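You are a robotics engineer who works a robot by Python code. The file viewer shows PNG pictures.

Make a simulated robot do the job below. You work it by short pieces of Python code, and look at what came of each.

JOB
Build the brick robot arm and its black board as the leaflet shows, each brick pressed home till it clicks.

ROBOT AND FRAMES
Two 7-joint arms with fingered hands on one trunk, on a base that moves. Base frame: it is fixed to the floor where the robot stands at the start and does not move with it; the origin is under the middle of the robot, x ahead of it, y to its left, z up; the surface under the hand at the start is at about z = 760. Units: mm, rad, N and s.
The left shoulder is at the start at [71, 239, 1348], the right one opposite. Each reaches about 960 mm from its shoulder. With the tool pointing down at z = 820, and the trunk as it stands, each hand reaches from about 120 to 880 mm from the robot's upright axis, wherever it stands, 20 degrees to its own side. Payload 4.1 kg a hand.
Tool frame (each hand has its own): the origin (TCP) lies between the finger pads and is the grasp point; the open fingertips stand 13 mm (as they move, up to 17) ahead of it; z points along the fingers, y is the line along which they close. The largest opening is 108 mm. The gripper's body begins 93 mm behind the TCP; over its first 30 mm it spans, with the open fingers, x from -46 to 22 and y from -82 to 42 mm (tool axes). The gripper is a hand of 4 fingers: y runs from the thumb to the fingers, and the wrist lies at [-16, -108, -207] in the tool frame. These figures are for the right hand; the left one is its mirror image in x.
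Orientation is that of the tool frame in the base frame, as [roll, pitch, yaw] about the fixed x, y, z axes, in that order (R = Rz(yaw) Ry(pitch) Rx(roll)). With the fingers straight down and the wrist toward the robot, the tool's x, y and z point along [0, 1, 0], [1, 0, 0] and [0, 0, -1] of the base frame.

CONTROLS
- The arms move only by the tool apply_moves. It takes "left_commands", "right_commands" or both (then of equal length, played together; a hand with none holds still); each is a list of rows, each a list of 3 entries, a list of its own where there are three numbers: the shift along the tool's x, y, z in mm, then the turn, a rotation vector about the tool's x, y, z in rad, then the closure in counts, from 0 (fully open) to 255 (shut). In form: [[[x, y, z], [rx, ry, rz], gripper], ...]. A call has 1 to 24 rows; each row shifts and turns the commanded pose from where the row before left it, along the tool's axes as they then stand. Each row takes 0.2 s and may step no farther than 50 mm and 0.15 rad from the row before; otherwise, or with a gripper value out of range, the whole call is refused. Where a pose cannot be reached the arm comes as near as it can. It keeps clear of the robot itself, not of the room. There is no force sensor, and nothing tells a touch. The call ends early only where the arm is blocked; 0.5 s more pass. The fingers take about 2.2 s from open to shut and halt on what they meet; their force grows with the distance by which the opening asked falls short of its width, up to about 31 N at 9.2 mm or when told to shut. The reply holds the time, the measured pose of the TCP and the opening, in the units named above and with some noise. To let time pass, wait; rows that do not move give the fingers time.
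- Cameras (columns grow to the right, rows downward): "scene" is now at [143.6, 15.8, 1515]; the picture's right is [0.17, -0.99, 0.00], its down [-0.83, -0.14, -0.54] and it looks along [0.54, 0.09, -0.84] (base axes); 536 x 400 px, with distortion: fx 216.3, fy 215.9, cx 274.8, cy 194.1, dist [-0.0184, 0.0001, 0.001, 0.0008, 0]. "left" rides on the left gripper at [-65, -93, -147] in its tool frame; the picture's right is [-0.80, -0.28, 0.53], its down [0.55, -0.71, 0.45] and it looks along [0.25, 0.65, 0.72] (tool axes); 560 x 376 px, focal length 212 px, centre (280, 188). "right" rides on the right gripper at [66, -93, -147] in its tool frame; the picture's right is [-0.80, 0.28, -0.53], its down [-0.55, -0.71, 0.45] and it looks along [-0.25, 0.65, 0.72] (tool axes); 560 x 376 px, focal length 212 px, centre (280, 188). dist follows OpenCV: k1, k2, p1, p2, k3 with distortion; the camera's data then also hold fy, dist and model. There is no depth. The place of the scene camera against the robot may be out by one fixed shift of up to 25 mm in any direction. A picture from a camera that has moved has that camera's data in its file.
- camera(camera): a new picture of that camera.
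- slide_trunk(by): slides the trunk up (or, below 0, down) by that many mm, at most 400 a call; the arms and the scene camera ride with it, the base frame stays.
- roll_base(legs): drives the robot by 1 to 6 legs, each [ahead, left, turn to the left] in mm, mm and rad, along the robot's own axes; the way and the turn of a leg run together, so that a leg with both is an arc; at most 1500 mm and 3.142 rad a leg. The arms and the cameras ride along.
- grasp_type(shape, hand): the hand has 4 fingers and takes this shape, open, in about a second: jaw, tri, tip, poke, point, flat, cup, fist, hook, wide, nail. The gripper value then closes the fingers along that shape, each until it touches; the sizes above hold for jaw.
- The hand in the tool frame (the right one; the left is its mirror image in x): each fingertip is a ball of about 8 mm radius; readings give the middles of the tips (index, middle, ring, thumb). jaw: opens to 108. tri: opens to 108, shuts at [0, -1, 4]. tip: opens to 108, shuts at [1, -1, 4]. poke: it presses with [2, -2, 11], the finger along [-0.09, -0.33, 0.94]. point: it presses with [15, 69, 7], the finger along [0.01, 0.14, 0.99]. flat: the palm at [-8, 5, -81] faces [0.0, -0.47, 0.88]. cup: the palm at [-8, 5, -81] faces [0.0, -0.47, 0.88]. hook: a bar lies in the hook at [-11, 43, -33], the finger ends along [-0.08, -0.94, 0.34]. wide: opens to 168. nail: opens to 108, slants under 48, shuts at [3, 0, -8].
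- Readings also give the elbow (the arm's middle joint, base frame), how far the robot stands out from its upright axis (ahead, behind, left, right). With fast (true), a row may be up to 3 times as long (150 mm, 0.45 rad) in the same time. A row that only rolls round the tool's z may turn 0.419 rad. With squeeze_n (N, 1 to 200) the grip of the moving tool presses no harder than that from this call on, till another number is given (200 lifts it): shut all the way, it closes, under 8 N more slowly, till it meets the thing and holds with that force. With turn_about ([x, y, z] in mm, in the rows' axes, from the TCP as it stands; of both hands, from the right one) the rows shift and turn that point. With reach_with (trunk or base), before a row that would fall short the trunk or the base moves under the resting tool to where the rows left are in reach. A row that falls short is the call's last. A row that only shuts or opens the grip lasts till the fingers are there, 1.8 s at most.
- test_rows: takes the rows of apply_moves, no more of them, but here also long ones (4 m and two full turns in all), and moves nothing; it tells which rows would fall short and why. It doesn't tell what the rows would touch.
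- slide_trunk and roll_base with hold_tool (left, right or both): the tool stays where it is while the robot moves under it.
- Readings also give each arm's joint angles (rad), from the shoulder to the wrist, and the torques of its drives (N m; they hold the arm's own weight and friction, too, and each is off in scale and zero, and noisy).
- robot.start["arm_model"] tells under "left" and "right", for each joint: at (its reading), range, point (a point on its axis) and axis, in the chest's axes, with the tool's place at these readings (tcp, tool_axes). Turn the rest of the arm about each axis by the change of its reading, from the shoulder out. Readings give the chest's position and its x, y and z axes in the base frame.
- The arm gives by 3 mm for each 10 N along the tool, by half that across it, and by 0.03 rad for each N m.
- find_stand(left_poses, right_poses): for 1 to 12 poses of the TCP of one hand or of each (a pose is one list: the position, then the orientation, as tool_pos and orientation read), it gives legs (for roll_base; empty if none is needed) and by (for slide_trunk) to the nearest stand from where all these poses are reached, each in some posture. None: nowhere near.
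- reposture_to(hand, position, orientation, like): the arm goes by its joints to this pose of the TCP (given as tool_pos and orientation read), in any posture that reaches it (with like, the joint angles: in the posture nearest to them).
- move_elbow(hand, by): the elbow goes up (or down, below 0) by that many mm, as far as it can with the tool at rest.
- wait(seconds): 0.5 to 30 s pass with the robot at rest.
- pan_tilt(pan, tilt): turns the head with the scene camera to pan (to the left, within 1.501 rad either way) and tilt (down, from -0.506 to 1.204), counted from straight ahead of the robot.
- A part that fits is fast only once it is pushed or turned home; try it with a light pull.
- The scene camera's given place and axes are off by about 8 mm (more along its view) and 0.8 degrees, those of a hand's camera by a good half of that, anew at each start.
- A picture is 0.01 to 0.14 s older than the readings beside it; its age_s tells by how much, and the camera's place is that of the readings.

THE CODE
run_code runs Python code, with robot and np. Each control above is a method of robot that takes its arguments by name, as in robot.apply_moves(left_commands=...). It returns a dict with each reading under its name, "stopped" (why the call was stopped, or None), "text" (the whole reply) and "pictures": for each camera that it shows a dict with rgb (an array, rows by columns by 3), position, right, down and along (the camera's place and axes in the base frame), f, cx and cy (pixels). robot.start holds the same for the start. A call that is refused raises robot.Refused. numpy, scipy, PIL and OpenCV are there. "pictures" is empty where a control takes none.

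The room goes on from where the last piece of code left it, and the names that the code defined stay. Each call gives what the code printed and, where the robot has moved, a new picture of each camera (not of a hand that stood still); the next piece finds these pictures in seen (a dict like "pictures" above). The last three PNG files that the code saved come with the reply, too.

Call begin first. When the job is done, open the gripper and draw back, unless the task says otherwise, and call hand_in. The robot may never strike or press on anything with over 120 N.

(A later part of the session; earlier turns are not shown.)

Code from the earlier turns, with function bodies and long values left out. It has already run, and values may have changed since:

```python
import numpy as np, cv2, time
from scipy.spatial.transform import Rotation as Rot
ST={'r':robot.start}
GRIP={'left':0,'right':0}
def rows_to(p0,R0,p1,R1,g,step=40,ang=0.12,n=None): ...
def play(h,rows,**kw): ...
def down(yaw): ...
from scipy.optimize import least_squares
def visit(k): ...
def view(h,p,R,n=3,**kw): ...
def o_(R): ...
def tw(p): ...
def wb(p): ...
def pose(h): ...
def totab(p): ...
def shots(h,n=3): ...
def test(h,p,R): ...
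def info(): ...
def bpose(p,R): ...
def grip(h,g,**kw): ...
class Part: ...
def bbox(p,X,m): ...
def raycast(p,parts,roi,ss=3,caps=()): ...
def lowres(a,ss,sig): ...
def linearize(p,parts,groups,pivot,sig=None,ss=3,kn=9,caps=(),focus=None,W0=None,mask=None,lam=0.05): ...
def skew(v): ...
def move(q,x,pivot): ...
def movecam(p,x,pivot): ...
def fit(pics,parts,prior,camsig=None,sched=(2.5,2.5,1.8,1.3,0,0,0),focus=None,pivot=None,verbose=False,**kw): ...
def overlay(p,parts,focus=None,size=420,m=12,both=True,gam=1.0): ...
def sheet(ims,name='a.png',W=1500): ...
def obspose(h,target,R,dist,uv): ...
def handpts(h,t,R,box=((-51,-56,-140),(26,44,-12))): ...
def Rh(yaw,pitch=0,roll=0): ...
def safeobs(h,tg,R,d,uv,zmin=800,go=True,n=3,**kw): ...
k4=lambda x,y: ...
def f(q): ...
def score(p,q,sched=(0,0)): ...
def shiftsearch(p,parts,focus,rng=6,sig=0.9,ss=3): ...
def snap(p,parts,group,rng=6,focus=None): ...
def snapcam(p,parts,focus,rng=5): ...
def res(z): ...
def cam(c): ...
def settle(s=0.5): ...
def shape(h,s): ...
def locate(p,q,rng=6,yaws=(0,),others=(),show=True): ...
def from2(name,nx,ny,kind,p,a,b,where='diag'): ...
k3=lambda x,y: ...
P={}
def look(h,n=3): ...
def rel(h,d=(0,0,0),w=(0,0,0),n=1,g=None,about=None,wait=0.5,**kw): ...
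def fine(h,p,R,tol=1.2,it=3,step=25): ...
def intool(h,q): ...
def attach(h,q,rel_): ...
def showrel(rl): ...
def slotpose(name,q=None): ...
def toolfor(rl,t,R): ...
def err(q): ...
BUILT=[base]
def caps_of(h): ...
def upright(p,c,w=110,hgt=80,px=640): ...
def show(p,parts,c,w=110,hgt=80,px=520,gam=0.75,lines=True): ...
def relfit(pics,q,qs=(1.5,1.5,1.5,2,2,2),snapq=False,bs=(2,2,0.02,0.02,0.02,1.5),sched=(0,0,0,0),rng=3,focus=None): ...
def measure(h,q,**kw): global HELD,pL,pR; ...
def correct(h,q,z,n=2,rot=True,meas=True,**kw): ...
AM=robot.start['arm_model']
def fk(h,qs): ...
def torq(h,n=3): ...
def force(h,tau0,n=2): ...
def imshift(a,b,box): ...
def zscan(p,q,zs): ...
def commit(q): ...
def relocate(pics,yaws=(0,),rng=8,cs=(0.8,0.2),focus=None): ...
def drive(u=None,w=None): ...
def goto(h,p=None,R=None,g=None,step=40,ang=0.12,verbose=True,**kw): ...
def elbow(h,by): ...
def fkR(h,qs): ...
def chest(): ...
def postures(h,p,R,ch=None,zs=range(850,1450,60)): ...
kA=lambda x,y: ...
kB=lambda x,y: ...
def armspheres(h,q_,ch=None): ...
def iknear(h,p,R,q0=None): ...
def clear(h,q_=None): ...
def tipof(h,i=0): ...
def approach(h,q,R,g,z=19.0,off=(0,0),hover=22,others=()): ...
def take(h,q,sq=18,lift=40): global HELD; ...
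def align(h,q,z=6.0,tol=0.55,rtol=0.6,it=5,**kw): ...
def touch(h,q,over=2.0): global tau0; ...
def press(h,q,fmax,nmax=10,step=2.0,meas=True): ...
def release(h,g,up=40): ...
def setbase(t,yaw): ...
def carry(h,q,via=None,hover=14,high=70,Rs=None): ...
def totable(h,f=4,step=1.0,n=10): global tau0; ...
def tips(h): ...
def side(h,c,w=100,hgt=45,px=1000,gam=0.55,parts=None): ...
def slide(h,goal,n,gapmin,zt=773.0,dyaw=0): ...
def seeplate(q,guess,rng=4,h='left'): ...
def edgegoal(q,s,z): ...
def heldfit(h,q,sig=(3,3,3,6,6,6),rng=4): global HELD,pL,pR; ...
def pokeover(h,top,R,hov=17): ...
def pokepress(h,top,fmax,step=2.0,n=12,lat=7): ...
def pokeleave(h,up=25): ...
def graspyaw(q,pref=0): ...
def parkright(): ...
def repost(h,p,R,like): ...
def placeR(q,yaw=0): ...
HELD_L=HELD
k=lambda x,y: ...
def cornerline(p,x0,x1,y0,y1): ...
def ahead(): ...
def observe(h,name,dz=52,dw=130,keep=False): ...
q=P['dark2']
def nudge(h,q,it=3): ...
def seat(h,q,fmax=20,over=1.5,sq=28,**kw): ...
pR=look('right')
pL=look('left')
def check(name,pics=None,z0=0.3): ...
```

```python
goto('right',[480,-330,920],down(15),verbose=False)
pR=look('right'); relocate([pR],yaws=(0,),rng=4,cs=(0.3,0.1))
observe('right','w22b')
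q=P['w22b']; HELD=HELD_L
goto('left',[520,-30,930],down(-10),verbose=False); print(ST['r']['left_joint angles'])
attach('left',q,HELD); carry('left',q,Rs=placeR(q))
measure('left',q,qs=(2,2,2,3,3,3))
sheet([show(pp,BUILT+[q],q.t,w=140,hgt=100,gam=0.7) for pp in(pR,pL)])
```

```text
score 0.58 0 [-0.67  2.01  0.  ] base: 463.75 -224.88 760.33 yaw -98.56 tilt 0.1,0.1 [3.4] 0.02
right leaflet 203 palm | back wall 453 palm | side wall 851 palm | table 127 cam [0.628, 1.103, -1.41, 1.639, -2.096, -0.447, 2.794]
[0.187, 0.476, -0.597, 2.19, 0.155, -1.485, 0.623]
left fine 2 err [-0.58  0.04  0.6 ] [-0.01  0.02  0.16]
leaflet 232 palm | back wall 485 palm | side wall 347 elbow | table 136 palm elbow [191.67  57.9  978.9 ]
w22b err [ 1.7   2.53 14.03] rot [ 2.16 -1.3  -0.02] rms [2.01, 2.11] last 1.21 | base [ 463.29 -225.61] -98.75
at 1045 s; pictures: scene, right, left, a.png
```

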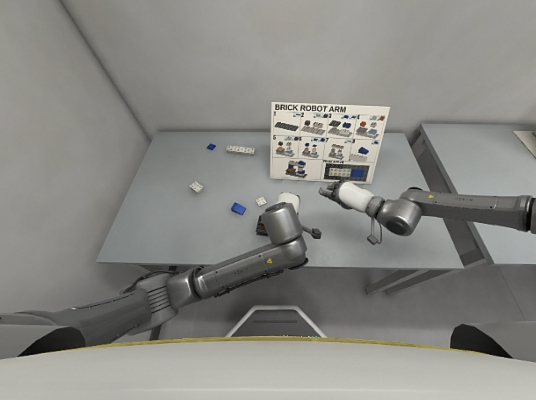

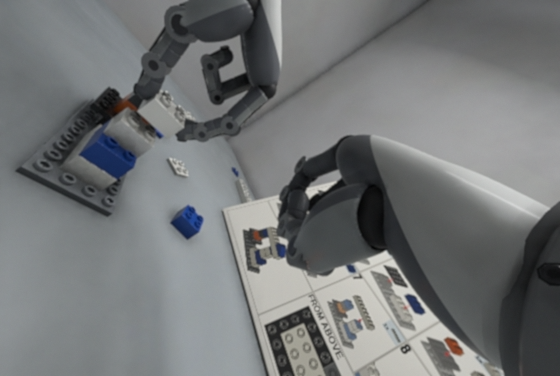

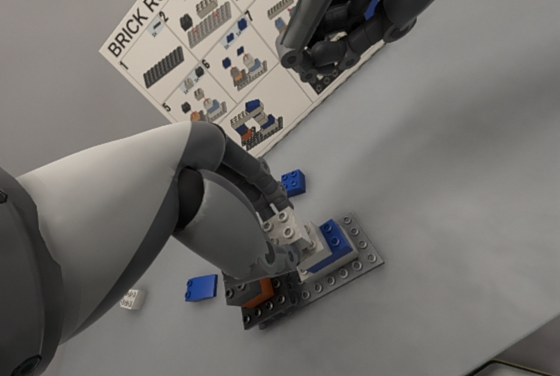

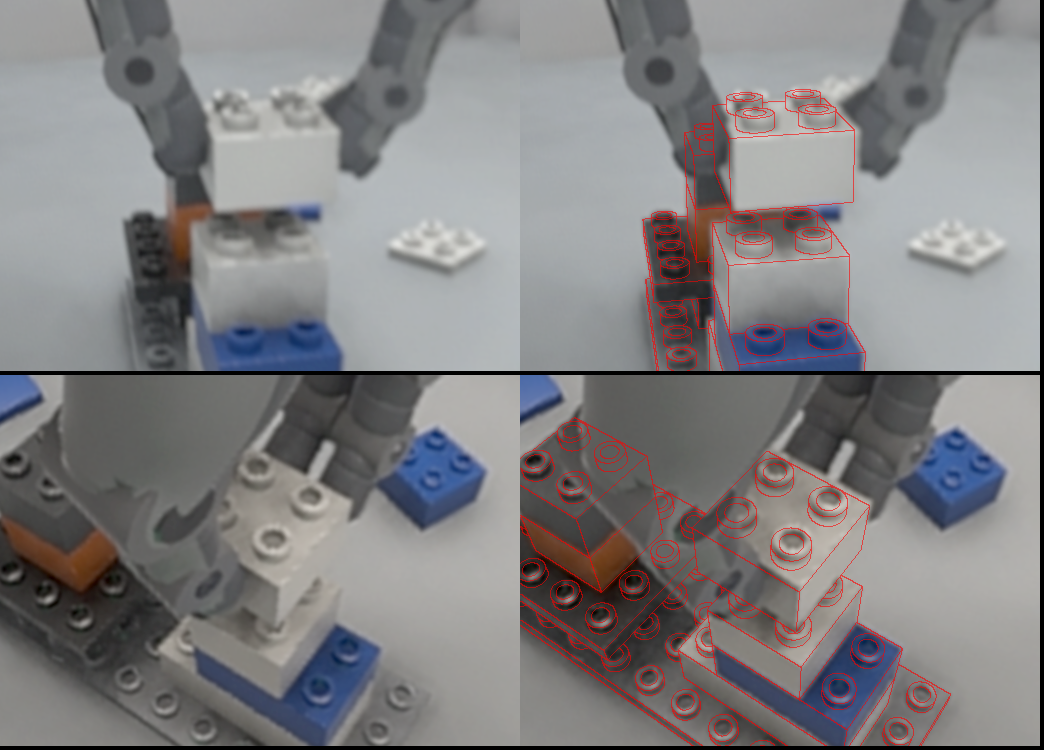

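```python
measure('left',q,qs=(2,2,2,3,3,3),sched=(1.3,1.0,0,0,0))
def engaged(q):
    e,w=err(q); m=np.abs(e[:2]).max(); return (m<0.55 and e[2]<4.0) or (m<1.05 and e[2]<3.35)
def seat(h,q,fmax=20,over=1.3,sq=28,**kw):
    for attempt in range(2):
        ok=align(h,q,5.8,**kw); print('aligned',ok)
        if not ok: return False
        touch(h,q,over=over)
        if engaged(q):
            grip(h,255,squeeze_n=sq); press(h,q,fmax,nmax=12,step=1.6); return True
        print('not engaged'); rel(h,[0,0,4.0],n=2); q.t[2]+=2.2; measure(h,q)
    return False
print(seat('left',q,fmax=19))
sheet([show(pp,BUILT+[q],q.t,w=120,hgt=85,gam=0.9) for pp in(pR,)])
```

```text
w22b err [ 3.38  2.76 13.93] rot [ 2.28 -1.42 -0.66] rms [1.79, 2.05] last 0.05 | base [ 462.87 -225.75] -98.75
tcp [ 459.6  -259.53  849.1 ]
w22b err [-0.17 -0.72  6.59] rot [-0.01 -0.01 -0.32] rms [1.73, 2.1] last 0.07 | base [ 462.93 -225.34] -98.76
tcp [ 460.84 -257.3   847.2 ]
w22b err [0.94 0.64 5.72] rot [ 0.17 -0.26 -0.56] rms [1.79, 2.03] last 0.08 | base [ 462.68 -225.45] -98.76
tcp [ 460.33 -259.87  847.9 ]
w22b err [ 0.25 -0.71  5.99] rot [-0.5   0.72  0.19] rms [1.68, 1.96] last 0.05 | base [ 462.55 -225.1 ] -98.8
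tcp [ 459.4  -258.51  845.7 ]
w22b err [ 0.2  -0.74  5.07] rot [-0.58  0.2   0.25] rms [1.72, 2.13] last 0.04 | base [ 462.47 -224.77] -98.84
tcp [ 459.9  -257.31  847.4 ]
w22b err [0.27 1.08 6.17] rot [-0.15 -0.46 -0.45] rms [1.96, 2.06] last 0.05 | base [ 462.48 -225.15] -98.82
aligned False
False
at 1052 s; pictures: scene, left, a.png
```

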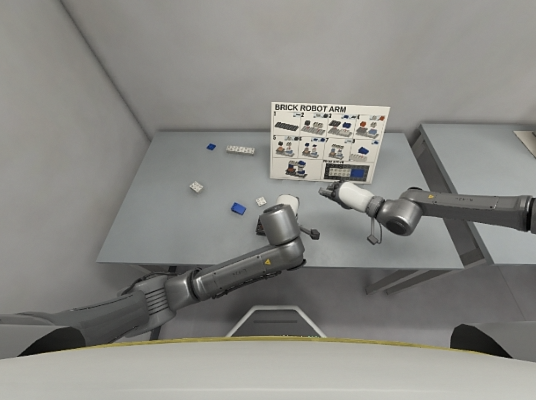

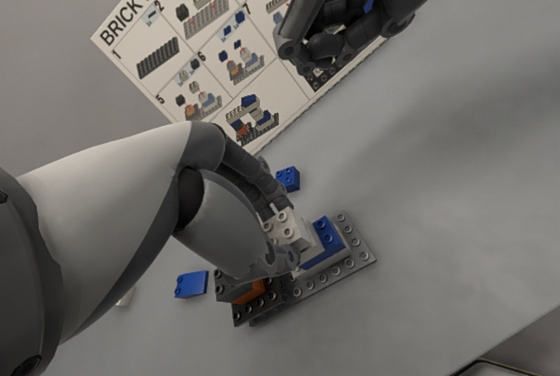

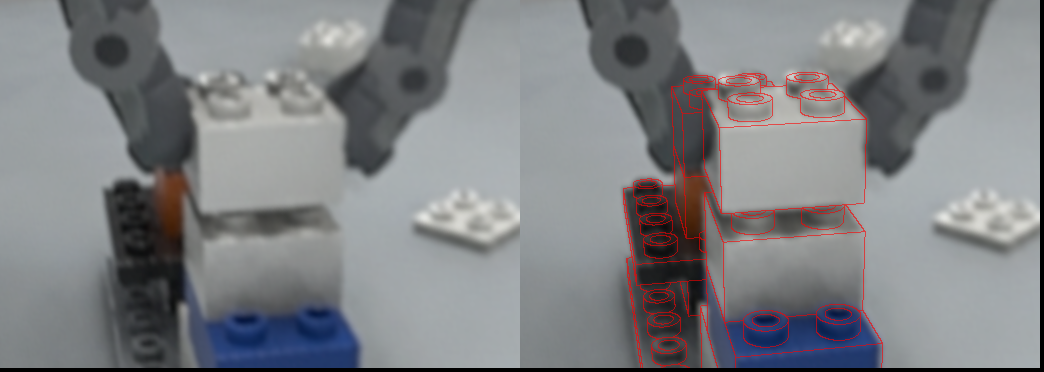

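```python
def align(h,q,z=6.0,tol=0.55,rtol=0.9,it=6,**kw):
    for i in range(it):
        e,w=err(q)
        if np.abs(e[:2]).max()<tol and np.abs(w).max()<rtol and 4.5<e[2]<z+1.5: return True
        d=-e+[0,0,z]; d=np.where(np.abs(d)<1.6,0.6*d,d)
        if abs(e[2]-z)<0.8: d[2]=0
        w=-w*(0.8 if np.abs(w).max()<2 else 1) if np.abs(w).max()>rtol*0.8 else 0*w
        piv=q.t.copy(); rel(h,d,w,n=2,about=piv); move(q,np.r_[d,np.radians(w)],piv); measure(h,q,**kw)
    e,w=err(q); return np.abs(e[:2]).max()<tol+0.15
print(seat('left',q,fmax=19))
sheet([show(pp,BUILT+[q],q.t,w=120,hgt=85,gam=0.9) for pp in(pR,)])
```

```text
w22b err [0.17 1.06 6.18] rot [-0.22 -0.32 -0.39] rms [1.61, 1.97] last 0.05 | base [ 462.5  -225.23] -98.81
w22b err [ 0.22 -0.13  5.91] rot [-0.01 -0.38 -0.31] rms [1.81, 1.96] last 0.07 | base [ 462.44 -225.25] -98.79
aligned True
F [-0.46  0.37 -3.06]
w22b err [0.29 0.03 3.23] rot [-0.27 -0.28  0.07] rms [1.93, 1.93] last 0.05 | base [ 462.47 -225.57] -99.25
0 F [-0.56 -0.93 -5.43] dz -0.5 21.7 [3.4, 4.5, 2.7]
1 F [ 0.37 -0.91 -6.06] dz -0.1 21.7 [3.4, 4.5, 2.7]
2 F [-1.29 -1.37 -9.81] dz -0.5 21.3 [3.4, 4.5, 2.7]
3 F [ 0.03  0.21 -8.5 ] dz -3.3 21.3 [3.4, 4.5, 2.7]
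4 F [  0.73   0.5  -11.19] dz -4.3 21.3 [3.4, 4.5, 2.7]
5 F [  3.45  -0.17 -15.05] dz -4.5 21.4 [3.4, 4.5, 2.7]
6 F [  1.61  -1.14 -18.71] dz -4.1 21.5 [3.4, 4.5, 2.7]
7 F [  3.15  -1.83 -21.73] dz -4.3 21.6 [3.4, 4.5, 2.7]
zscan [ 9.29  7.94  7.23  9.27 10.87]
w22b err [-0.08 -0.53  0.59] rot [ 0.2  -0.17 -0.51] rms [1.62, 1.87] last 0.07 | base [ 462.6  -225.83] -99.69
in tool [ 0.96 -2.89 15.3 ] rot [ -0.22  -1.45 179.48]
True
at 1072 s; pictures: scene, left, a.png
```

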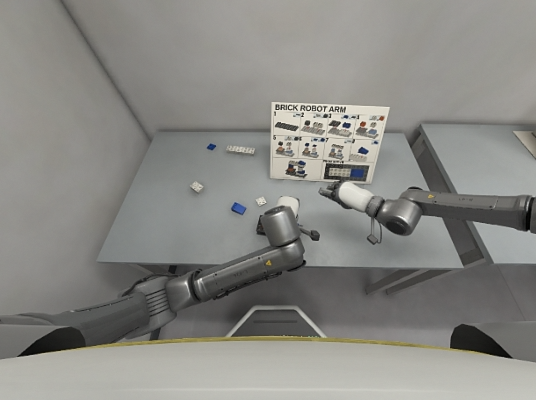

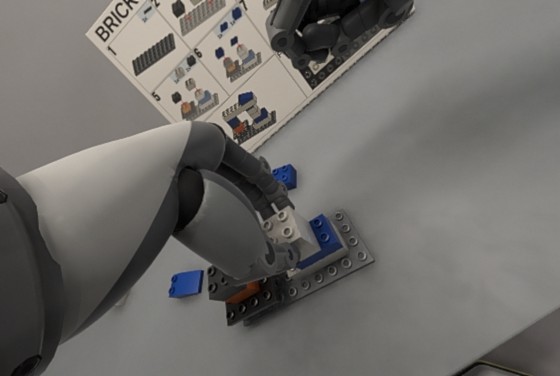

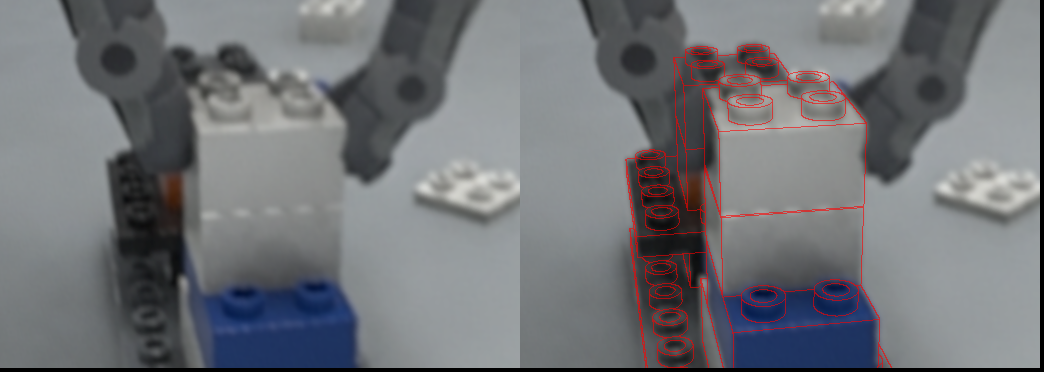

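```python
release('left',150); commit(q)
rel('left',[0,0,25],n=2,wait=0); goto('left',[520,-40,930],down(-30),verbose=False)
pL=look('left'); relocate([pL],yaws=(-2,0,2),rng=5,cs=(0.3,0.1))
rel('right',[0,-20,40],n=2,wait=0); goto('right',[560,-370,900],down(55),verbose=False); shape('right','tri'); print(ST['r']['right_joint angles'])
q=P['b22']; y=graspyaw(q,60)
p=approach('right',q,down(y),132,z=16.5)
p=take('right',q,15,lift=50)
sheet([show(p,[q],q.t+[0,0,10],w=120,hgt=90,gam=0.7)])
```

```text
unload [-0.46  0.46 -5.91]
unload [-0.72 -0.1  -2.39]
unload [-0.56  0.41 -1.8 ]
gap 43.3
score 0.64 0 [-2.12 -0.26  0.  ] base: 460.75 -225.39 760.34 yaw -99.43 tilt 0.0,0.1 [3.39] 0.01
[0.691, 0.977, -1.021, 1.679, -1.881, 0.707, 2.923]
at grasp: leaflet 87 palm | back wall 366 palm | side wall 713 palm | table 55 palm
right at [ 575.5  -276.89  823.5 ] err [ 0.19 -0.92 -0.2 ] rot [-3. -4. -1.] gap 51.6
right fine 2 err [ 1.1  -0.37  0.4 ] [ 0.07 -0.17 -0.  ]
b22: 576.67 -278.04 760.25 yaw -30.49 tilt -0.0,-0.0 score 0.72 [np.float64(1.0)] last [0.   0.   0.05]
b22: 576.03 -276.72 760.29 yaw -30.46 tilt -0.0,-0.0 | off [-0.45 -1.24 -0.79] in tool [ 0.29  1.26 15.71] rot [ -0.15   0.1  -89.25] 51.6
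gap 25.5 [[9.5, 17.6, 4.0], [-10.5, 19.0, 3.9], [-27.2, -7.4, -65.9], [-1.6, -23.7, 2.1]]
gap 26.1
(array([-0.09, -2.02,  0.  ]), np.float64(0.7749158802789567))
b22: 574.75 -280.65 808.05 yaw -28.42 tilt -0.5,-1.0 [np.float64(1.0)] in tool [-0.36 -1.49 13.55] rot [ -0.07  -0.98 -87.2 ]
at 1105 s; pictures: scene, right, left, a.png
```

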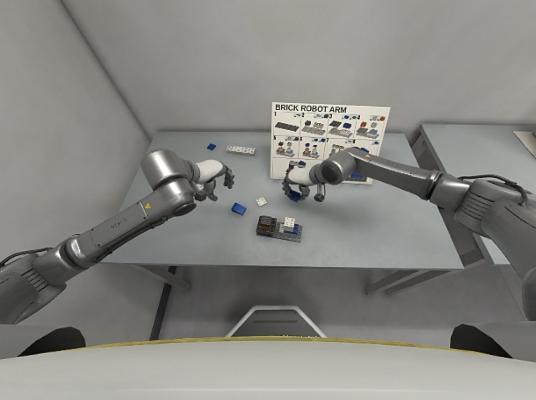

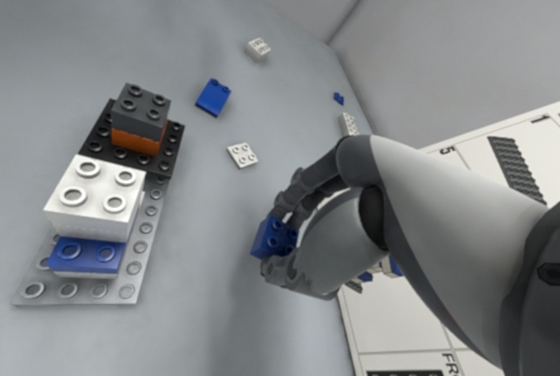

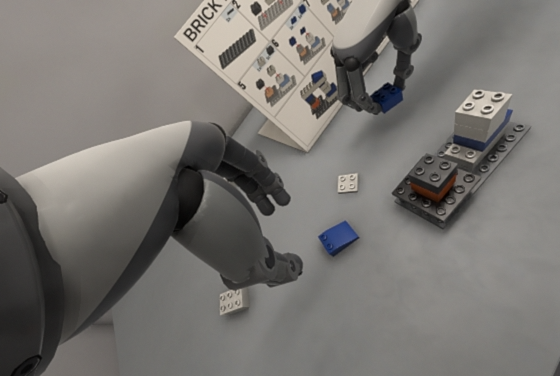

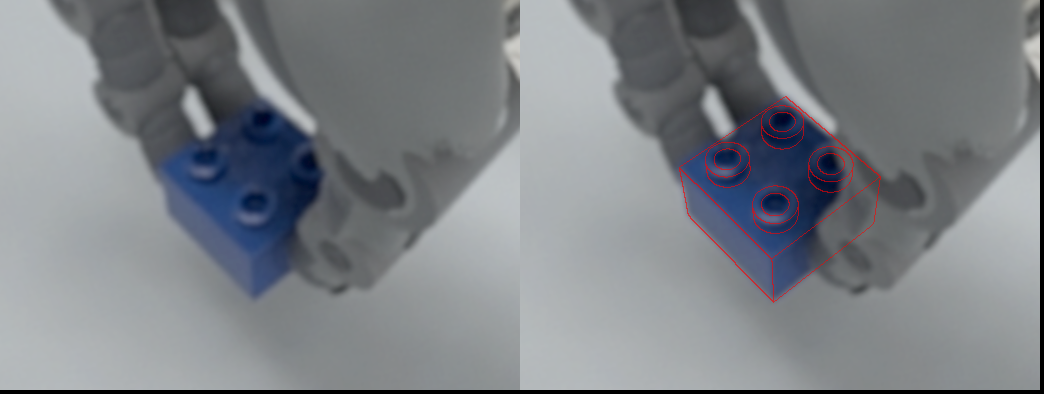

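```python
goto('right',[540,-360,930],pose('right')[1]); info(); attach('right',q,HELD)
ts,_=slotpose('b22'); tt,Rt=toolfor(HELD,ts,placeR(q)); print(test('right',tt+[0,0,70],Rt))
```

```text
right at [ 539.36 -360.31  934.2 ] err [-0.64 -0.31  4.2 ] rot [ 3. -3. -2.] gap 25.2
base [   3.03 -215.9     0.  ] 1.2513819163956619 chest [   7.26 -215.18 1340.6 ] t 1106.1
left [521.28 -37.31 927.4 ] rpy [  0.06   0.03 -30.02] elb [ 193.74  268.47 1066.  ] q [0.309, 0.749, -0.761, 2.197, 0.44, -1.218, 0.543] tri 43.4
right [ 539.36 -360.31  934.2 ] rpy [-0.17 -0.38 58.67] elb [ 308.3  -733.89 1206.7 ] q [0.709, 1.025, -1.002, 1.784, -1.852, 0.749, 2.918] tri 25.2
right hand would fall short: row 3, 4, 5 (row 3: joint 5, 7 at its end (1 is at the shoulder); short by 30.0 mm and 0.192 rad; another posture of the arm reaches the last pose; with reach_with the robot looks for a place from which the rows are in reach)
at 1106 s; pictures: scene, right
```

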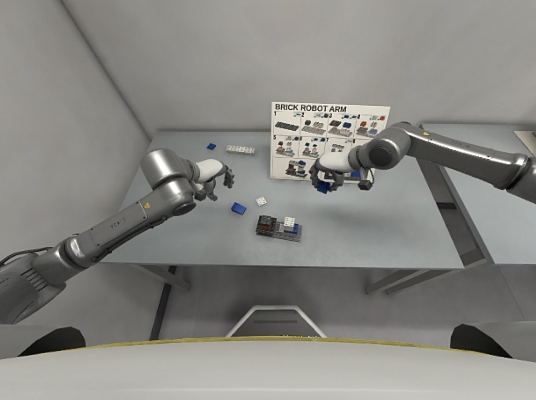

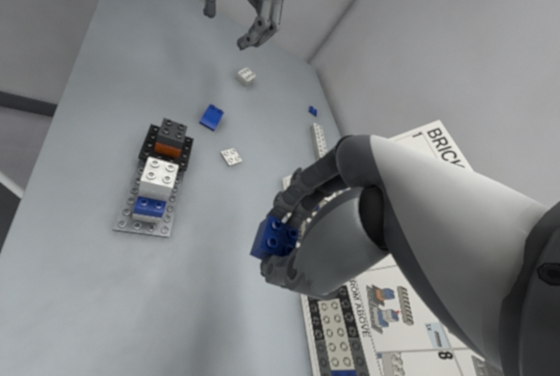

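```python
tg=np.array([480,-560,980.]); R=down(55)
goto('right',tg,R); print(clear('right'),ST['r']['right_joint angles'])
ps_=postures('right',tg,down(45),zs=(1100,1160)); print(ps_)
r=repost('right',tg,down(45),ps_[0][1]); print(tips('right'))
attach('right',q,HELD); ts,_=slotpose('b22'); tt,Rt=toolfor(HELD,ts,placeR(q)); print(test('right',tt+[0,0,70],Rt))
```

```text
right at [ 479.83 -559.35  977.9 ] err [-0.17  0.65 -2.1 ] rot [-0.  3. -2.] gap 25.0
leaflet 260 palm | back wall 464 palm | side wall 998 palm | table 259 palm [0.349, 1.506, -0.824, 1.862, -1.264, 0.585, 2.33]
[(array([  99.87, -752.93, 1100.  ]), array([-0.05,  0.9 , -0.04,  2.27,  1.09, -1.28, -0.18])), (array([ 104.49, -792.18, 1160.  ]), array([-0.05,  1.1 , -0.18,  2.27,  1.12, -1.07, -0.09]))]
Traceback (most recent call last):
  File "code131", line 5, in <module>
    r=repost('right',tg,down(45),ps_[0][1]); print(tips('right'))
  File "code105", line 3, in repost
    b=bpose(p,R); r=upd(robot.reposture_to(hand=h,position=b[:3],orientation=b[3:],like=[float(x) for x in like])); settle(); info(); return r
                        ~~~~~~~~~~~~~~~~~~^^^^^^^^^^^^^^^^^^^^^^^^^^^^^^^^^^^^^^^^^^^^^^^^^^^^^^^^^^^^^^^^^^^^^^^
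Refused: it found no way there; nothing moved
at 1109 s; pictures: scene, right
```

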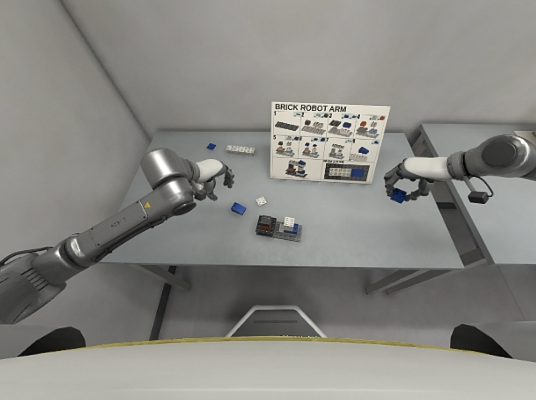

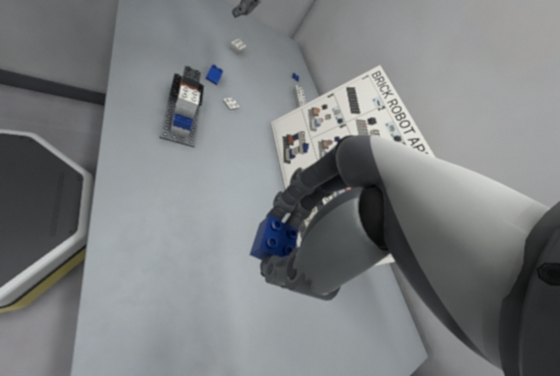

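```python
def jointpath(h,qs,n=14,go=False):
    q0=np.array(ST['r'][h+'_joint angles']); c,C=chest(); t0,R0=pose(h); a,b,_=fkR(h,q0); off=t0-(c+C@a)
    rows=[]; tp,Rp=t0,R0; path=[]
    for q1 in qs:
        for s in np.linspace(0,1,n+1)[1:]: path.append(q0+(np.array(q1)-q0)*s)
        q0=np.array(q1)
    for i,q_ in enumerate(path):
        a,b,_=fkR(h,q_); u_,_,v_=np.linalg.svd(C@b); t,R=c+C@a+off,u_@v_
        rows+=rows_to(tp,Rp,t,R,GRIP[h]); tp,Rp=t,R
        if not go and i%3==2: print(t.round(),clear(h,q_))
    if go: play(h,rows); settle(); info()
    else: print(len(rows),robot.test_rows(**{h+'_commands':rows[:24]})['text'][:200])
QP=[[0.5,1.55,-1.3,2.05,-0.8,0.0,2.0],[0.64,1.5,-1.65,2.2,-0.3,-0.6,1.8]]
jointpath('right',QP,n=9)
```

```text
[ 474. -525.  976.] leaflet 268 palm | back wall 473 palm | side wall 973 palm | table 258 palm
[ 469. -506.  972.] leaflet 273 palm | back wall 481 palm | side wall 960 palm | table 254 palm
[ 464. -503.  962.] leaflet 275 palm | back wall 488 palm | side wall 961 palm | table 243 palm
[ 471. -503.  953.] leaflet 265 palm | back wall 483 palm | side wall 964 palm | table 234 palm
[ 468. -515.  934.] leaflet 256 palm | back wall 484 palm | side wall 972 cam | table 215 palm
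[ 451. -539.  908.] leaflet 253 palm | back wall 497 palm | side wall 966 cam | table 189 palm
18 every row is in reach
right fingertips at the last pose, as now bent (base frame): [[605.0, -354.0, 906.0], [617.0, -369.0, 906.0], [606.0, -401.0, 980.0], [578.0, -387.0, 905.0]]
at 1109 s; pictures: scene
```

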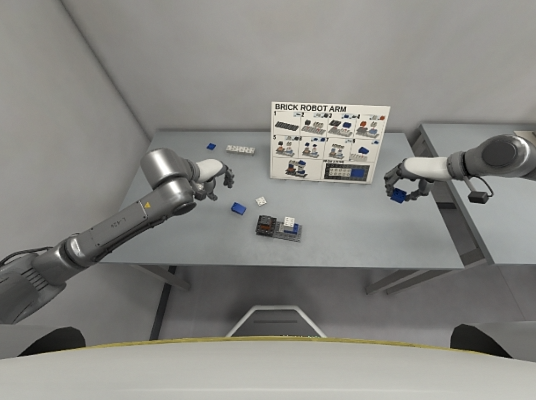

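```python
jointpath('right',QP,n=9,go=True)
attach('right',q,HELD); ts,_=slotpose('b22'); tt,Rt=toolfor(HELD,ts,placeR(q)); print(test('right',tt+[0,0,70],Rt))
```

```text
base [   3.03 -215.9     0.  ] 1.2513819163956619 chest [   6.66 -214.45 1341.7 ] t 1113.5
left [521.26 -37.72 926.5 ] rpy [  0.06   0.03 -30.02] elb [ 198.91  266.9  1070.4 ] q [0.309, 0.747, -0.763, 2.192, 0.44, -1.215, 0.541] tri 43.4
right [ 452.35 -537.49  909.9 ] rpy [ 1.66 -2.73 16.48] elb [  29.64 -688.03 1039.5 ] q [-0.223, 0.642, 0.147, 2.07, -2.328, 1.152, 3.007] tri 24.8
right hand would fall short: row 2, 3, 4 (row 2: joint 5, 7 at its end (1 is at the shoulder); short by 58.0 mm and 0.087 rad; another posture of the arm reaches the last pose; with reach_with the robot looks for a place from which the rows are in reach)
at 1113 s; pictures: scene, right
```

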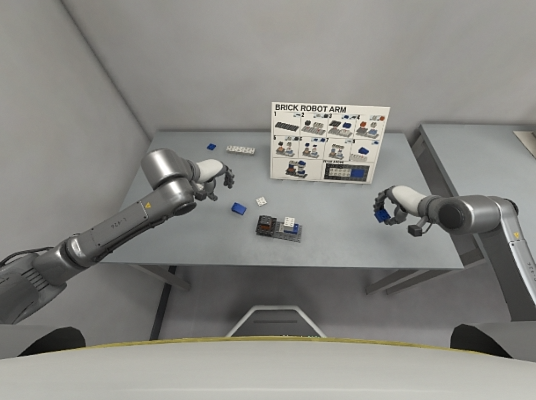

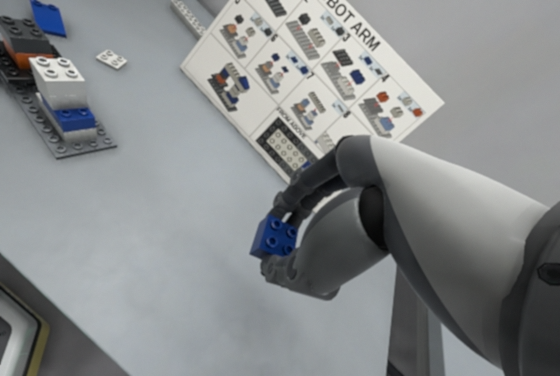

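```python
done=False
rel('right',[20,0,50],n=2); t,R=pose('right')
for tg,R in [(t,down(16)),(t+[0,0,20],down(10)),(t+[30,-30,0],down(25))]:
    for e,q_ in postures('right',tg,R,zs=(1040,1100)):
        try: r=repost('right',tg,R,q_); done=True; break
        except robot.Refused as ex: print('refused',q_,ex)
    if done: break
print(tips('right'))
attach('right',q,HELD); ts,_=slotpose('b22'); tt,Rt=toolfor(HELD,ts,placeR(q)); print(test('right',tt+[0,0,70],Rt))
```

```text
refused [-0.11  0.68 -0.16  2.37  0.52 -1.38  0.32] it found no way there; nothing moved
refused [-0.1   0.92 -0.31  2.37  0.51 -1.21  0.54] it found no way there; nothing moved
refused [-0.08  0.68 -0.17  2.41  0.46 -1.46  0.44] it found no way there; nothing moved
refused [-0.07  0.92 -0.31  2.41  0.47 -1.3   0.66] it found no way there; nothing moved
refused [-0.05  0.67 -0.03  2.24  0.74 -1.38  0.04] it found no way there; nothing moved
refused [-0.06  0.91 -0.19  2.25  0.76 -1.17  0.22] it found no way there; nothing moved
(24.8, [[9.9, 17.4, 4.8], [-9.6, 19.3, 4.5], [-1.0, -24.2, 3.0]], [955.0, 954.8, 954.5])
right hand would fall short: row 2, 3, 4 (row 2: joint 5, 7 at its end (1 is at the shoulder); short by 58.0 mm and 0.087 rad; another posture of the arm reaches the last pose; with reach_with the robot looks for a place from which the rows are in reach)
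at 1115 s; pictures: scene, right
```

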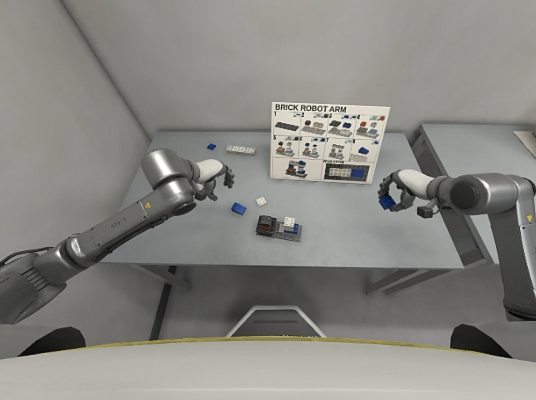

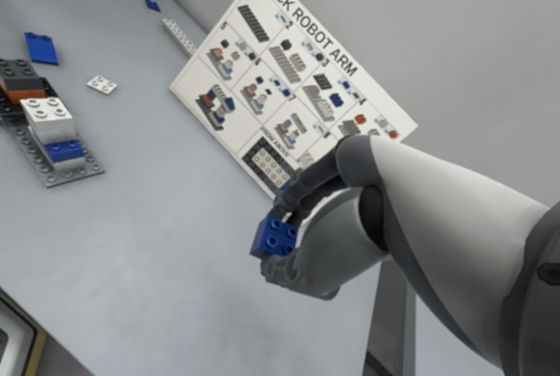

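```python
import inspect
print(info())
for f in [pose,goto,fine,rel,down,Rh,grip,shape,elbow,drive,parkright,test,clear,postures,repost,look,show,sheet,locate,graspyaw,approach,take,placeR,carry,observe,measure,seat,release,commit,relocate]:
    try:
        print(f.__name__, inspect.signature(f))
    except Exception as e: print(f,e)
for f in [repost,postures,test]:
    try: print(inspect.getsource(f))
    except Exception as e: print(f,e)
import os; print(os.listdir('.'))
```

```text
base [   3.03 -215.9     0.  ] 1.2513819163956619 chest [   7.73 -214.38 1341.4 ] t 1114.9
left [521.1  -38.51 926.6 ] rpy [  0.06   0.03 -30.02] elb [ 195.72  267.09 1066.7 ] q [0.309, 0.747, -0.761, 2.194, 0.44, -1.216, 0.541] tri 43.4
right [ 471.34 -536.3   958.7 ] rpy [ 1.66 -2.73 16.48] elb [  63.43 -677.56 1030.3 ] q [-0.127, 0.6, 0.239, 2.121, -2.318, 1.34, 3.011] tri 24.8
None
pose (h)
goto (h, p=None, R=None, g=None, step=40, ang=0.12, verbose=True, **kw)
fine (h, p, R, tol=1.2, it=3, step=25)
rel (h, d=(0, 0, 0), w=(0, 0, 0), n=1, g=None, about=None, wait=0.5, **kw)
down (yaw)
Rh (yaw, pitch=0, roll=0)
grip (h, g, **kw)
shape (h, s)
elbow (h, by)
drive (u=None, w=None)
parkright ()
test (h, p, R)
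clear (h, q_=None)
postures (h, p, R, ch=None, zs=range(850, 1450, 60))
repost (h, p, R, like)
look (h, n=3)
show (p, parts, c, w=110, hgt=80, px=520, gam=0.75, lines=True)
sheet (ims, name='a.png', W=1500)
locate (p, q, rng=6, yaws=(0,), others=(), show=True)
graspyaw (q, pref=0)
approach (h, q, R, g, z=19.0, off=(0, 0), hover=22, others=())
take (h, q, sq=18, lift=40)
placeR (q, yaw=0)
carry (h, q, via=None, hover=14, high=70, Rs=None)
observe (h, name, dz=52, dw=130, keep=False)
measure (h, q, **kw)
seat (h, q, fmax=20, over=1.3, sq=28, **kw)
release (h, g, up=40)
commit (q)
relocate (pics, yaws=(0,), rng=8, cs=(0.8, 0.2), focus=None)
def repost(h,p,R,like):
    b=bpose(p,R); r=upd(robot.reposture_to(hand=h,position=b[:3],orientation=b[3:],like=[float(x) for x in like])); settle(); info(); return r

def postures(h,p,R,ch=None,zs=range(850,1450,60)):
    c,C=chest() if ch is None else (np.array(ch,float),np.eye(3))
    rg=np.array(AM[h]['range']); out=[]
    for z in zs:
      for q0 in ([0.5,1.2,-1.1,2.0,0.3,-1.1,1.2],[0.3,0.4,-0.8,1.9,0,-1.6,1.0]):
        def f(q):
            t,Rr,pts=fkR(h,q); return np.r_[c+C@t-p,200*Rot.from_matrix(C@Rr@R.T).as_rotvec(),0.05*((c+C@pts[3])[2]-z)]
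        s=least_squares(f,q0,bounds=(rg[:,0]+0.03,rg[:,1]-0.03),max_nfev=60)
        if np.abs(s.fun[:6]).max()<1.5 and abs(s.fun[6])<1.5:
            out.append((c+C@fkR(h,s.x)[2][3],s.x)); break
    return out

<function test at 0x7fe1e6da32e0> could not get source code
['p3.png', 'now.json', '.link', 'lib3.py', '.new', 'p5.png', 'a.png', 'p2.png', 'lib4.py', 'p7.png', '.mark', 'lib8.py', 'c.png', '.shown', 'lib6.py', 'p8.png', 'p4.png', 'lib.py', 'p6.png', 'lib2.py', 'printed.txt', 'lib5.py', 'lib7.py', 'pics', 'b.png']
at 1115 s; pictures: none, as the robot has not moved
```

```python
q=P['b22']
for p_,yw in [((470,-450,980),0),((470,-537,960),16),((400,-580,950),20),((520,-500,1020),0),((450,-380,1000),-10)]:
    print(p_,yw)
    out=[]
    c,C=chest(); rg=np.array(AM['right']['range'])
    for z in range(1000,1400,80):
        q0=[0.3,0.8,0.8,2.0,-0.4,-1.2,-0.5]
        def f(q_):
            t,Rr,pts=fkR('right',q_); return np.r_[c+C@t-np.array(p_),200*Rot.from_matrix(C@Rr@down(yw).T).as_rotvec(),0.05*((c+C@pts[3])[2]-z)]
        s=least_squares(f,q0,bounds=(rg[:,0]+0.03,rg[:,1]-0.03),max_nfev=80)
        if np.abs(s.fun[:6]).max()<1.5: print('  ',z,(c+C@fkR('right',s.x)[2][3]).round(0),s.x)
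print(np.array(AM['left']['range']))
print(ST['r']['text'][:2500])
```

```text
(470, -450, 980) 0
   1000 [ 127. -622. 1000.] [ 0.04  0.5  -0.44  2.44  0.09 -1.69  0.68]
   1080 [ 165. -721. 1080.] [ 0.16  0.84 -0.69  2.46  0.19 -1.57  1.07]
   1160 [ 208. -767. 1160.] [ 0.34  1.08 -0.96  2.48  0.21 -1.45  1.36]
   1240 [ 254. -783. 1240.] [ 0.63  1.23 -1.33  2.48  0.19 -1.33  1.62]
   1320 [ 303. -772. 1320.] [ 1.03  1.29 -1.83  2.47  0.12 -1.22  1.9 ]
(470, -537, 960) 16
   1000 [  77. -629. 1000.] [-0.1   0.48 -0.04  2.37  0.49 -1.52  0.13]
   1080 [  78. -734. 1080.] [-0.11  0.84 -0.25  2.37  0.52 -1.27  0.46]
   1160 [ 101. -791. 1160.] [-0.05  1.12 -0.47  2.37  0.48 -1.06  0.74]
   1240 [ 137. -819. 1240.] [ 0.12  1.35 -0.77  2.36  0.37 -0.88  1.03]
   1320 [ 187. -823. 1320.] [ 0.54  1.52 -1.34  2.33  0.15 -0.72  1.4 ]
(400, -580, 950) 20
   1000 [   1. -612. 1000.] [-0.28  0.41  0.18  2.45  0.64 -1.52 -0.12]
   1080 [ -18. -718. 1080.] [-0.37  0.77 -0.01  2.45  0.65 -1.22  0.18]
   1160 [  -3. -782. 1160.] [-0.4   1.06 -0.17  2.44  0.58 -0.98  0.44]
   1240 [  33. -821. 1240.] [-0.37  1.32 -0.37  2.41  0.42 -0.76  0.75]
   1320 [  88. -836. 1320.] [-0.15  1.58 -0.76  2.37  0.11 -0.57  1.2 ]
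(520, -500, 1020) 0
   1000 [ 174. -602. 1000.] [ 0.15  0.43 -0.17  2.36  0.25 -1.78  0.47]
   1080 [ 179. -717. 1080.] [ 0.18  0.81 -0.4   2.39  0.4  -1.59  0.86]
   1160 [ 197. -772. 1160.] [ 0.28  1.07 -0.62  2.4   0.45 -1.43  1.12]
   1240 [ 220. -798. 1240.] [ 0.47  1.27 -0.91  2.41  0.44 -1.27  1.35]
   1320 [ 250. -801. 1320.] [ 0.81  1.41 -1.37  2.41  0.38 -1.11  1.58]
(450, -380, 1000) -10
   1000 [ 186. -594. 1000.] [ 0.2   0.45 -0.75  2.47 -0.11 -1.96  1.03]
   1080 [ 210. -629. 1025.] [ 0.27  0.57 -0.84  2.48 -0.03 -1.95  1.19]
   1160 [ 215. -634. 1030.] [ 0.28  0.59 -0.86  2.48 -0.01 -1.95  1.22]
[[-1.15  2.97]
 [-0.4   2.57]
 [-2.57  2.57]
 [ 0.03  2.51]
 [-2.86  2.86]
 [-2.01  2.01]
 [-3.    3.  ]]
time_s: 1114.9
left_tool_pos: [507.5, 124.4, 926.6]
left_orientation: [-3.141, -0.001, 1.361]
left_finger_gap: 43.4
left_shape: tri
left_fingertips: [[-10.2, 30.4, 3.9], [9.3, 30.6, 5.4], [27.6, -8.6, -59.8], [3.5, -31.6, 2.8]]
left_joint angles: [0.309, 0.747, -0.761, 2.194, 0.44, -1.216, 0.541]
left_joint torques: [13.13, 7.07, 7.69, 6.91, -1.33, 0.7, 0.06]
left_elbow: [103.6, 314.5, 1066.7]
right_tool_pos: [614.0, -364.4, 958.7]
right_orientation: [3.094, -0.029, 2.174]
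right_finger_gap: 24.8
right_shape: tri
right_fingertips: [[9.9, 17.4, 4.8], [-9.6, 19.3, 4.5], [-27.7, -5.0, -70.0], [-1.0, -24.2, 3.0]]
right_joint angles: [-0.127, 0.6, 0.239, 2.121, -2.318, 1.34, 3.011]
right_joint torques: [8.19, 9.12, 7.01, 5.95, 0.88, -1.0, 0.28]
right_elbow: [269.7, -624.8, 1030.3]
trunk travel left (down, up): [-848.0, 92.0]
robot x, y, heading: [69.6, -204.4, 0.336]
stands out: [590.0, 289.0, 557.0, 536.0]
chest position: [73.6, -201.5, 1341.4]
chest axes: [[0.9432, 0.3323, -0.0025], [-0.3323, 0.9432, 0.0003], [0.0024, 0.0005, 1.0]]
head pan, tilt: [0.002, 0.998]
at 1115 s; pictures: none, as the robot has not moved
```

```python
cands=[((470,-537,960),16,[-0.11,0.84,-0.25,2.37,0.52,-1.27,0.46]),
((470,-537,960),16,[-0.05,1.12,-0.47,2.37,0.48,-1.06,0.74]),
((470,-537,960),16,[0.12,1.35,-0.77,2.36,0.37,-0.88,1.03]),
((470,-537,960),16,[-0.1,0.48,-0.04,2.37,0.49,-1.52,0.13]),
]
for p_,yw,lk in cands:
    try:
        repost('right',np.array(p_,float),down(yw),lk); print('ok',p_,yw); break
    except robot.Refused as e: print('refused',p_,yw,e)
```

```text
refused (470, -537, 960) 16 it found no way there; nothing moved
refused (470, -537, 960) 16 it found no way there; nothing moved
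refused (470, -537, 960) 16 it found no way there; nothing moved
refused (470, -537, 960) 16 it found no way there; nothing moved
at 1115 s; pictures: scene
```

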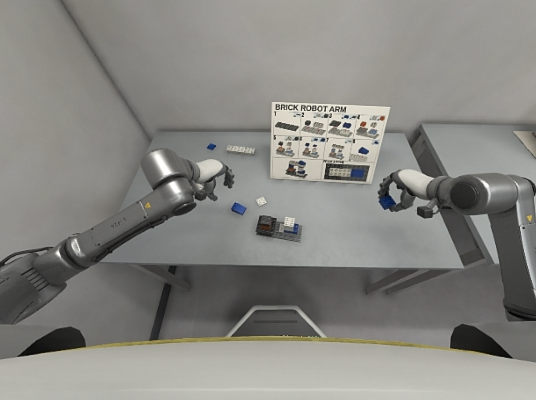

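```python
def fkw(h,q_):
    c,C=chest(); t,Rr,pts=fkR(h,q_); return c+C@t,C@Rr,[c+C@x for x in pts]
q0=np.array(ST['r']['right_joint angles'])
qa=np.array([-0.12,0.62,0.2,2.1,-2.3,0.45,2.9])
qb=np.array([-0.12,0.65,0.1,2.15,0.5,-0.45,0.15])
qc=np.array([-0.11,0.84,-0.25,2.37,0.52,-1.27,0.46])
for a,b in((q0,qa),(qa,qb),(qb,qc)):
    for s in np.linspace(0,1,6):
        t,R,pts=fkw('right',a+(b-a)*s); print(t.round(0),R[:,2],pts[3].round(0))
    print()
```

```text
[ 469. -536.  960.] [ 0.04  0.05 -1.  ] [  66. -675. 1029.]
[ 502. -531.  981.] [ 0.21  0.07 -0.98] [  67. -677. 1030.]
[ 531. -528. 1008.] [ 0.37  0.08 -0.92] [  68. -678. 1030.]
[ 556. -526. 1039.] [ 0.53  0.09 -0.84] [  68. -679. 1031.]
[ 575. -526. 1073.] [ 0.66  0.1  -0.74] [  69. -680. 1032.]
[ 587. -527. 1109.] [ 0.78  0.1  -0.62] [  70. -681. 1032.]

[ 587. -527. 1109.] [ 0.78  0.1  -0.62] [  70. -681. 1032.]
[ 569. -507. 1192.] [ 0.88  0.23 -0.42] [  70. -682. 1033.]
[ 566. -546. 1251.] [ 0.94  0.21 -0.25] [  70. -683. 1034.]
[ 582. -608. 1254.] [ 0.96  0.1  -0.26] [  70. -685. 1035.]
[ 605. -646. 1196.] [ 0.9   0.04 -0.43] [  70. -686. 1036.]
[ 612. -627. 1109.] [ 0.77  0.11 -0.63] [  71. -687. 1037.]

[ 612. -627. 1109.] [ 0.77  0.11 -0.63] [  71. -687. 1037.]
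[ 598. -596. 1075.] [ 0.64  0.14 -0.76] [  72. -697. 1045.]
[ 576. -572. 1041.] [ 0.49  0.14 -0.86] [  74. -706. 1053.]
[ 546. -553. 1010.] [ 0.33  0.11 -0.94] [  75. -715. 1061.]
[ 511. -542.  983.] [ 0.16  0.06 -0.98] [  76. -724. 1070.]
[ 471. -539.  960.] [ 0. -0. -1.] [  78. -733. 1079.]
at 1115 s; pictures: none, as the robot has not moved
```

```python
def repq(h,q_):
    t,R,_=fkw(h,q_); 
    try: repost(h,t,R,q_); return True
    except robot.Refused as e: print('refused',e); return False
for q_ in (qa,qb,qc):
    if not repq('right',q_): break
```

```text
refused it found no way there; nothing moved
at 1115 s; pictures: scene
```

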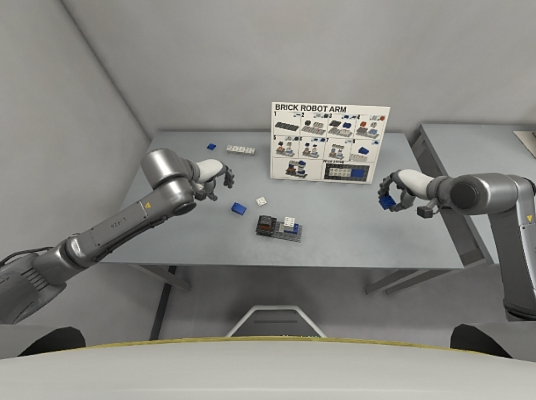

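```python
t,R=pose('right')
goto('right',t+[0,0,15],down(42),step=20); settle(); info()
q0=np.array(ST['r']['right_joint angles'])
qa=q0.copy(); qa[5]=0.5
print(fkw('right',qa)[0]); repq('right',qa)
```

```text
right at [ 471.17 -539.09  973.3 ] err [-0.17 -2.78 -0.4 ] rot [ 3. -5.  0.] gap 24.9
base [   3.03 -215.9     0.  ] 1.2513819163956619 chest [   7.99 -214.57 1341.7 ] t 1116.7
left [521.04 -38.7  926.6 ] rpy [  0.06   0.03 -30.02] elb [ 197.21  266.19 1069.3 ] q [0.309, 0.747, -0.763, 2.194, 0.44, -1.215, 0.541] tri 43.4
right [ 471.61 -538.7   973.6 ] rpy [-0.   -0.32 42.  ] elb [ 105.78 -700.26 1050.1 ] q [-0.035, 0.688, 0.215, 1.981, -2.032, 1.431, 2.585] tri 24.6
[ 614.03 -551.02 1127.93]
base [   3.03 -215.9     0.  ] 1.2513819163956619 chest [   7.92 -214.76 1341.3 ] t 1119.0
left [520.98 -38.9  926.7 ] rpy [  0.06   0.03 -30.02] elb [ 198.6   266.58 1066.3 ] q [0.309, 0.747, -0.761, 2.194, 0.44, -1.216, 0.543] tri 43.4
right [ 614.39 -550.71 1127.4 ] rpy [-19.8  -47.92  32.38] elb [  98.84 -740.07 1088.9 ] q [-0.054, 0.838, 0.14, 2.0, -2.126, 0.389, 2.803] tri 24.8
at 1119 s; pictures: scene, right
```

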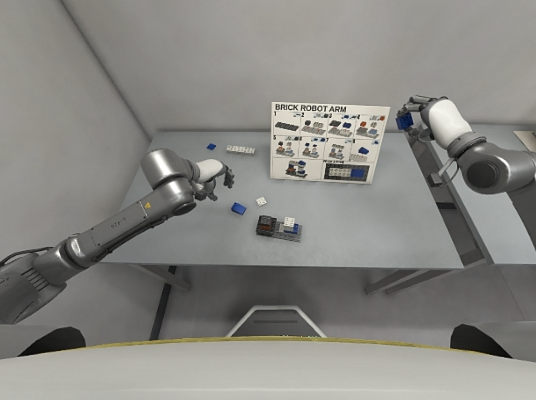

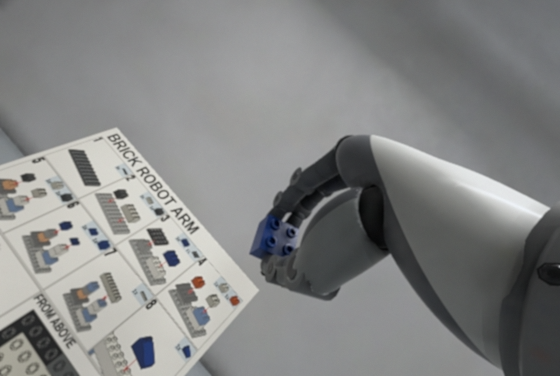

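```python
qb=np.array([-0.08,0.8,0.1,2.1,0.5,-0.45,0.2])
print(fkw('right',qb)[0])
if repq('right',qb): 
    repq('right',qc)
```

```text
[ 630.37 -662.32 1137.89]
refused it found no way there; nothing moved
at 1119 s; pictures: scene
```

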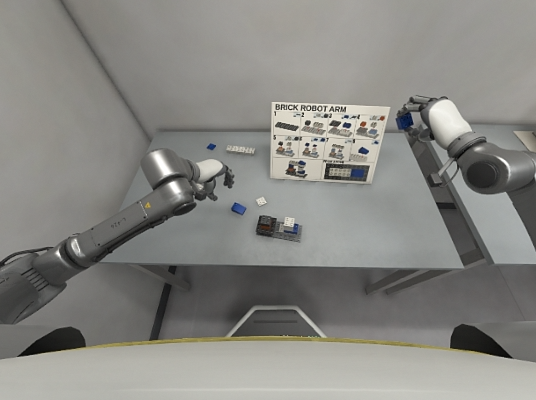

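```python
def qnow(h): return np.array(ST['r'][h+'_joint angles'])
b4=qnow('right')[:4]
steps=[np.r_[b4,-1.3,0.25,2.0],np.r_[b4,-0.5,0.2,1.2],np.r_[b4,0.3,-0.25,0.4],np.r_[b4,0.5,-0.7,0.2]]
for s in steps: print(fkw('right',s)[0].round(0))
for s in steps:
    if not repq('right',s): break
```

```text
[ 595. -545. 1227.]
[ 600. -595. 1280.]
[ 646. -707. 1200.]
[ 627. -742. 1090.]
base [   3.03 -215.9     0.  ] 1.2513819163956619 chest [   6.07 -215.94 1342.1 ] t 1121.4
left [521.16 -38.32 926.2 ] rpy [  0.06   0.03 -30.02] elb [ 198.31  270.56 1073.3 ] q [0.312, 0.752, -0.77, 2.194, 0.438, -1.211, 0.548] tri 43.4
right [ 594.24 -545.11 1226.3 ] rpy [-29.95 -60.29  49.85] elb [ 119.92 -833.45 1316.9 ] q [0.017, 1.534, -0.346, 2.005, -1.651, -0.466, 2.791] tri 24.7
base [   3.03 -215.9     0.  ] 1.2513819163956619 chest [   5.91 -216.1  1341.6 ] t 1123.0
left [520.91 -38.45 926.2 ] rpy [  0.06   0.03 -30.02] elb [ 200.02  266.75 1070.  ] q [0.312, 0.752, -0.768, 2.194, 0.44, -1.213, 0.548] tri 43.4
right [ 597.35 -596.69 1280.3 ] rpy [-44.25 -68.64  62.67] elb [ 132.11 -827.32 1396.7 ] q [0.19, 1.758, -0.635, 1.915, -1.679, -0.853, 3.002] tri 24.7
refused it found no way there; nothing moved
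at 1123 s; pictures: scene, right
```

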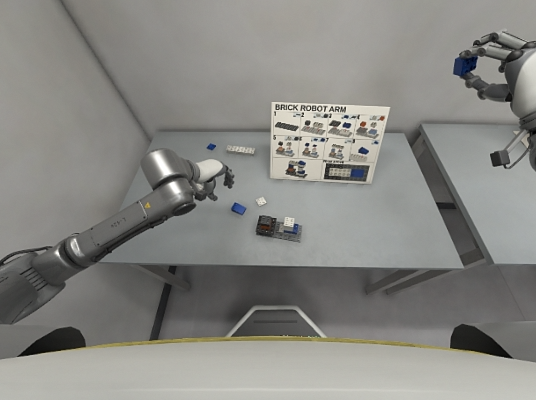

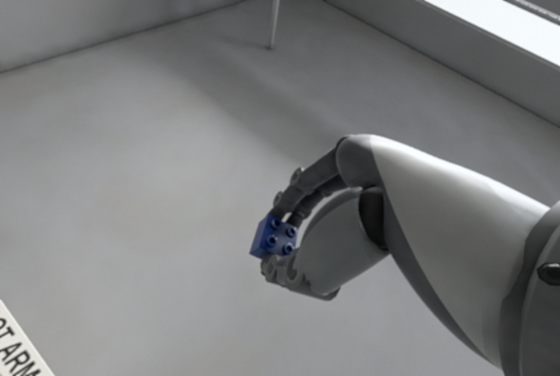

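```python
q0=qnow('right'); q1=np.array([0.12,1.35,-0.77,2.36,0.37,-0.88,1.03])
for s in np.linspace(0,1,9):
    t,R,pts=fkw('right',q0+(q1-q0)*s); print(t.round(0),R[:,2],pts[3].round(0))
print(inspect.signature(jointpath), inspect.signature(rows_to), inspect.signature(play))
```

```text
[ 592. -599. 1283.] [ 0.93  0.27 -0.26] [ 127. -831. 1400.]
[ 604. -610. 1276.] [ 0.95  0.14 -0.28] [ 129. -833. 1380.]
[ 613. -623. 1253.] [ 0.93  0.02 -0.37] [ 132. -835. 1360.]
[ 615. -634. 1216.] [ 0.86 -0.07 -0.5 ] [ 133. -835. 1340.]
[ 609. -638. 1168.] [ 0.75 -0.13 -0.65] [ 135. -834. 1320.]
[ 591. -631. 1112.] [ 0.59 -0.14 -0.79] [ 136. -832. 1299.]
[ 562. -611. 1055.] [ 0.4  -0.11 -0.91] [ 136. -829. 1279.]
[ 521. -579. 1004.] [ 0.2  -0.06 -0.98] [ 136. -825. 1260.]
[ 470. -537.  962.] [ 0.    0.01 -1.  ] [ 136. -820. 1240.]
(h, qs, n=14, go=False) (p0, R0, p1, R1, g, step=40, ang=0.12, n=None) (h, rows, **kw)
at 1123 s; pictures: none, as the robot has not moved
```

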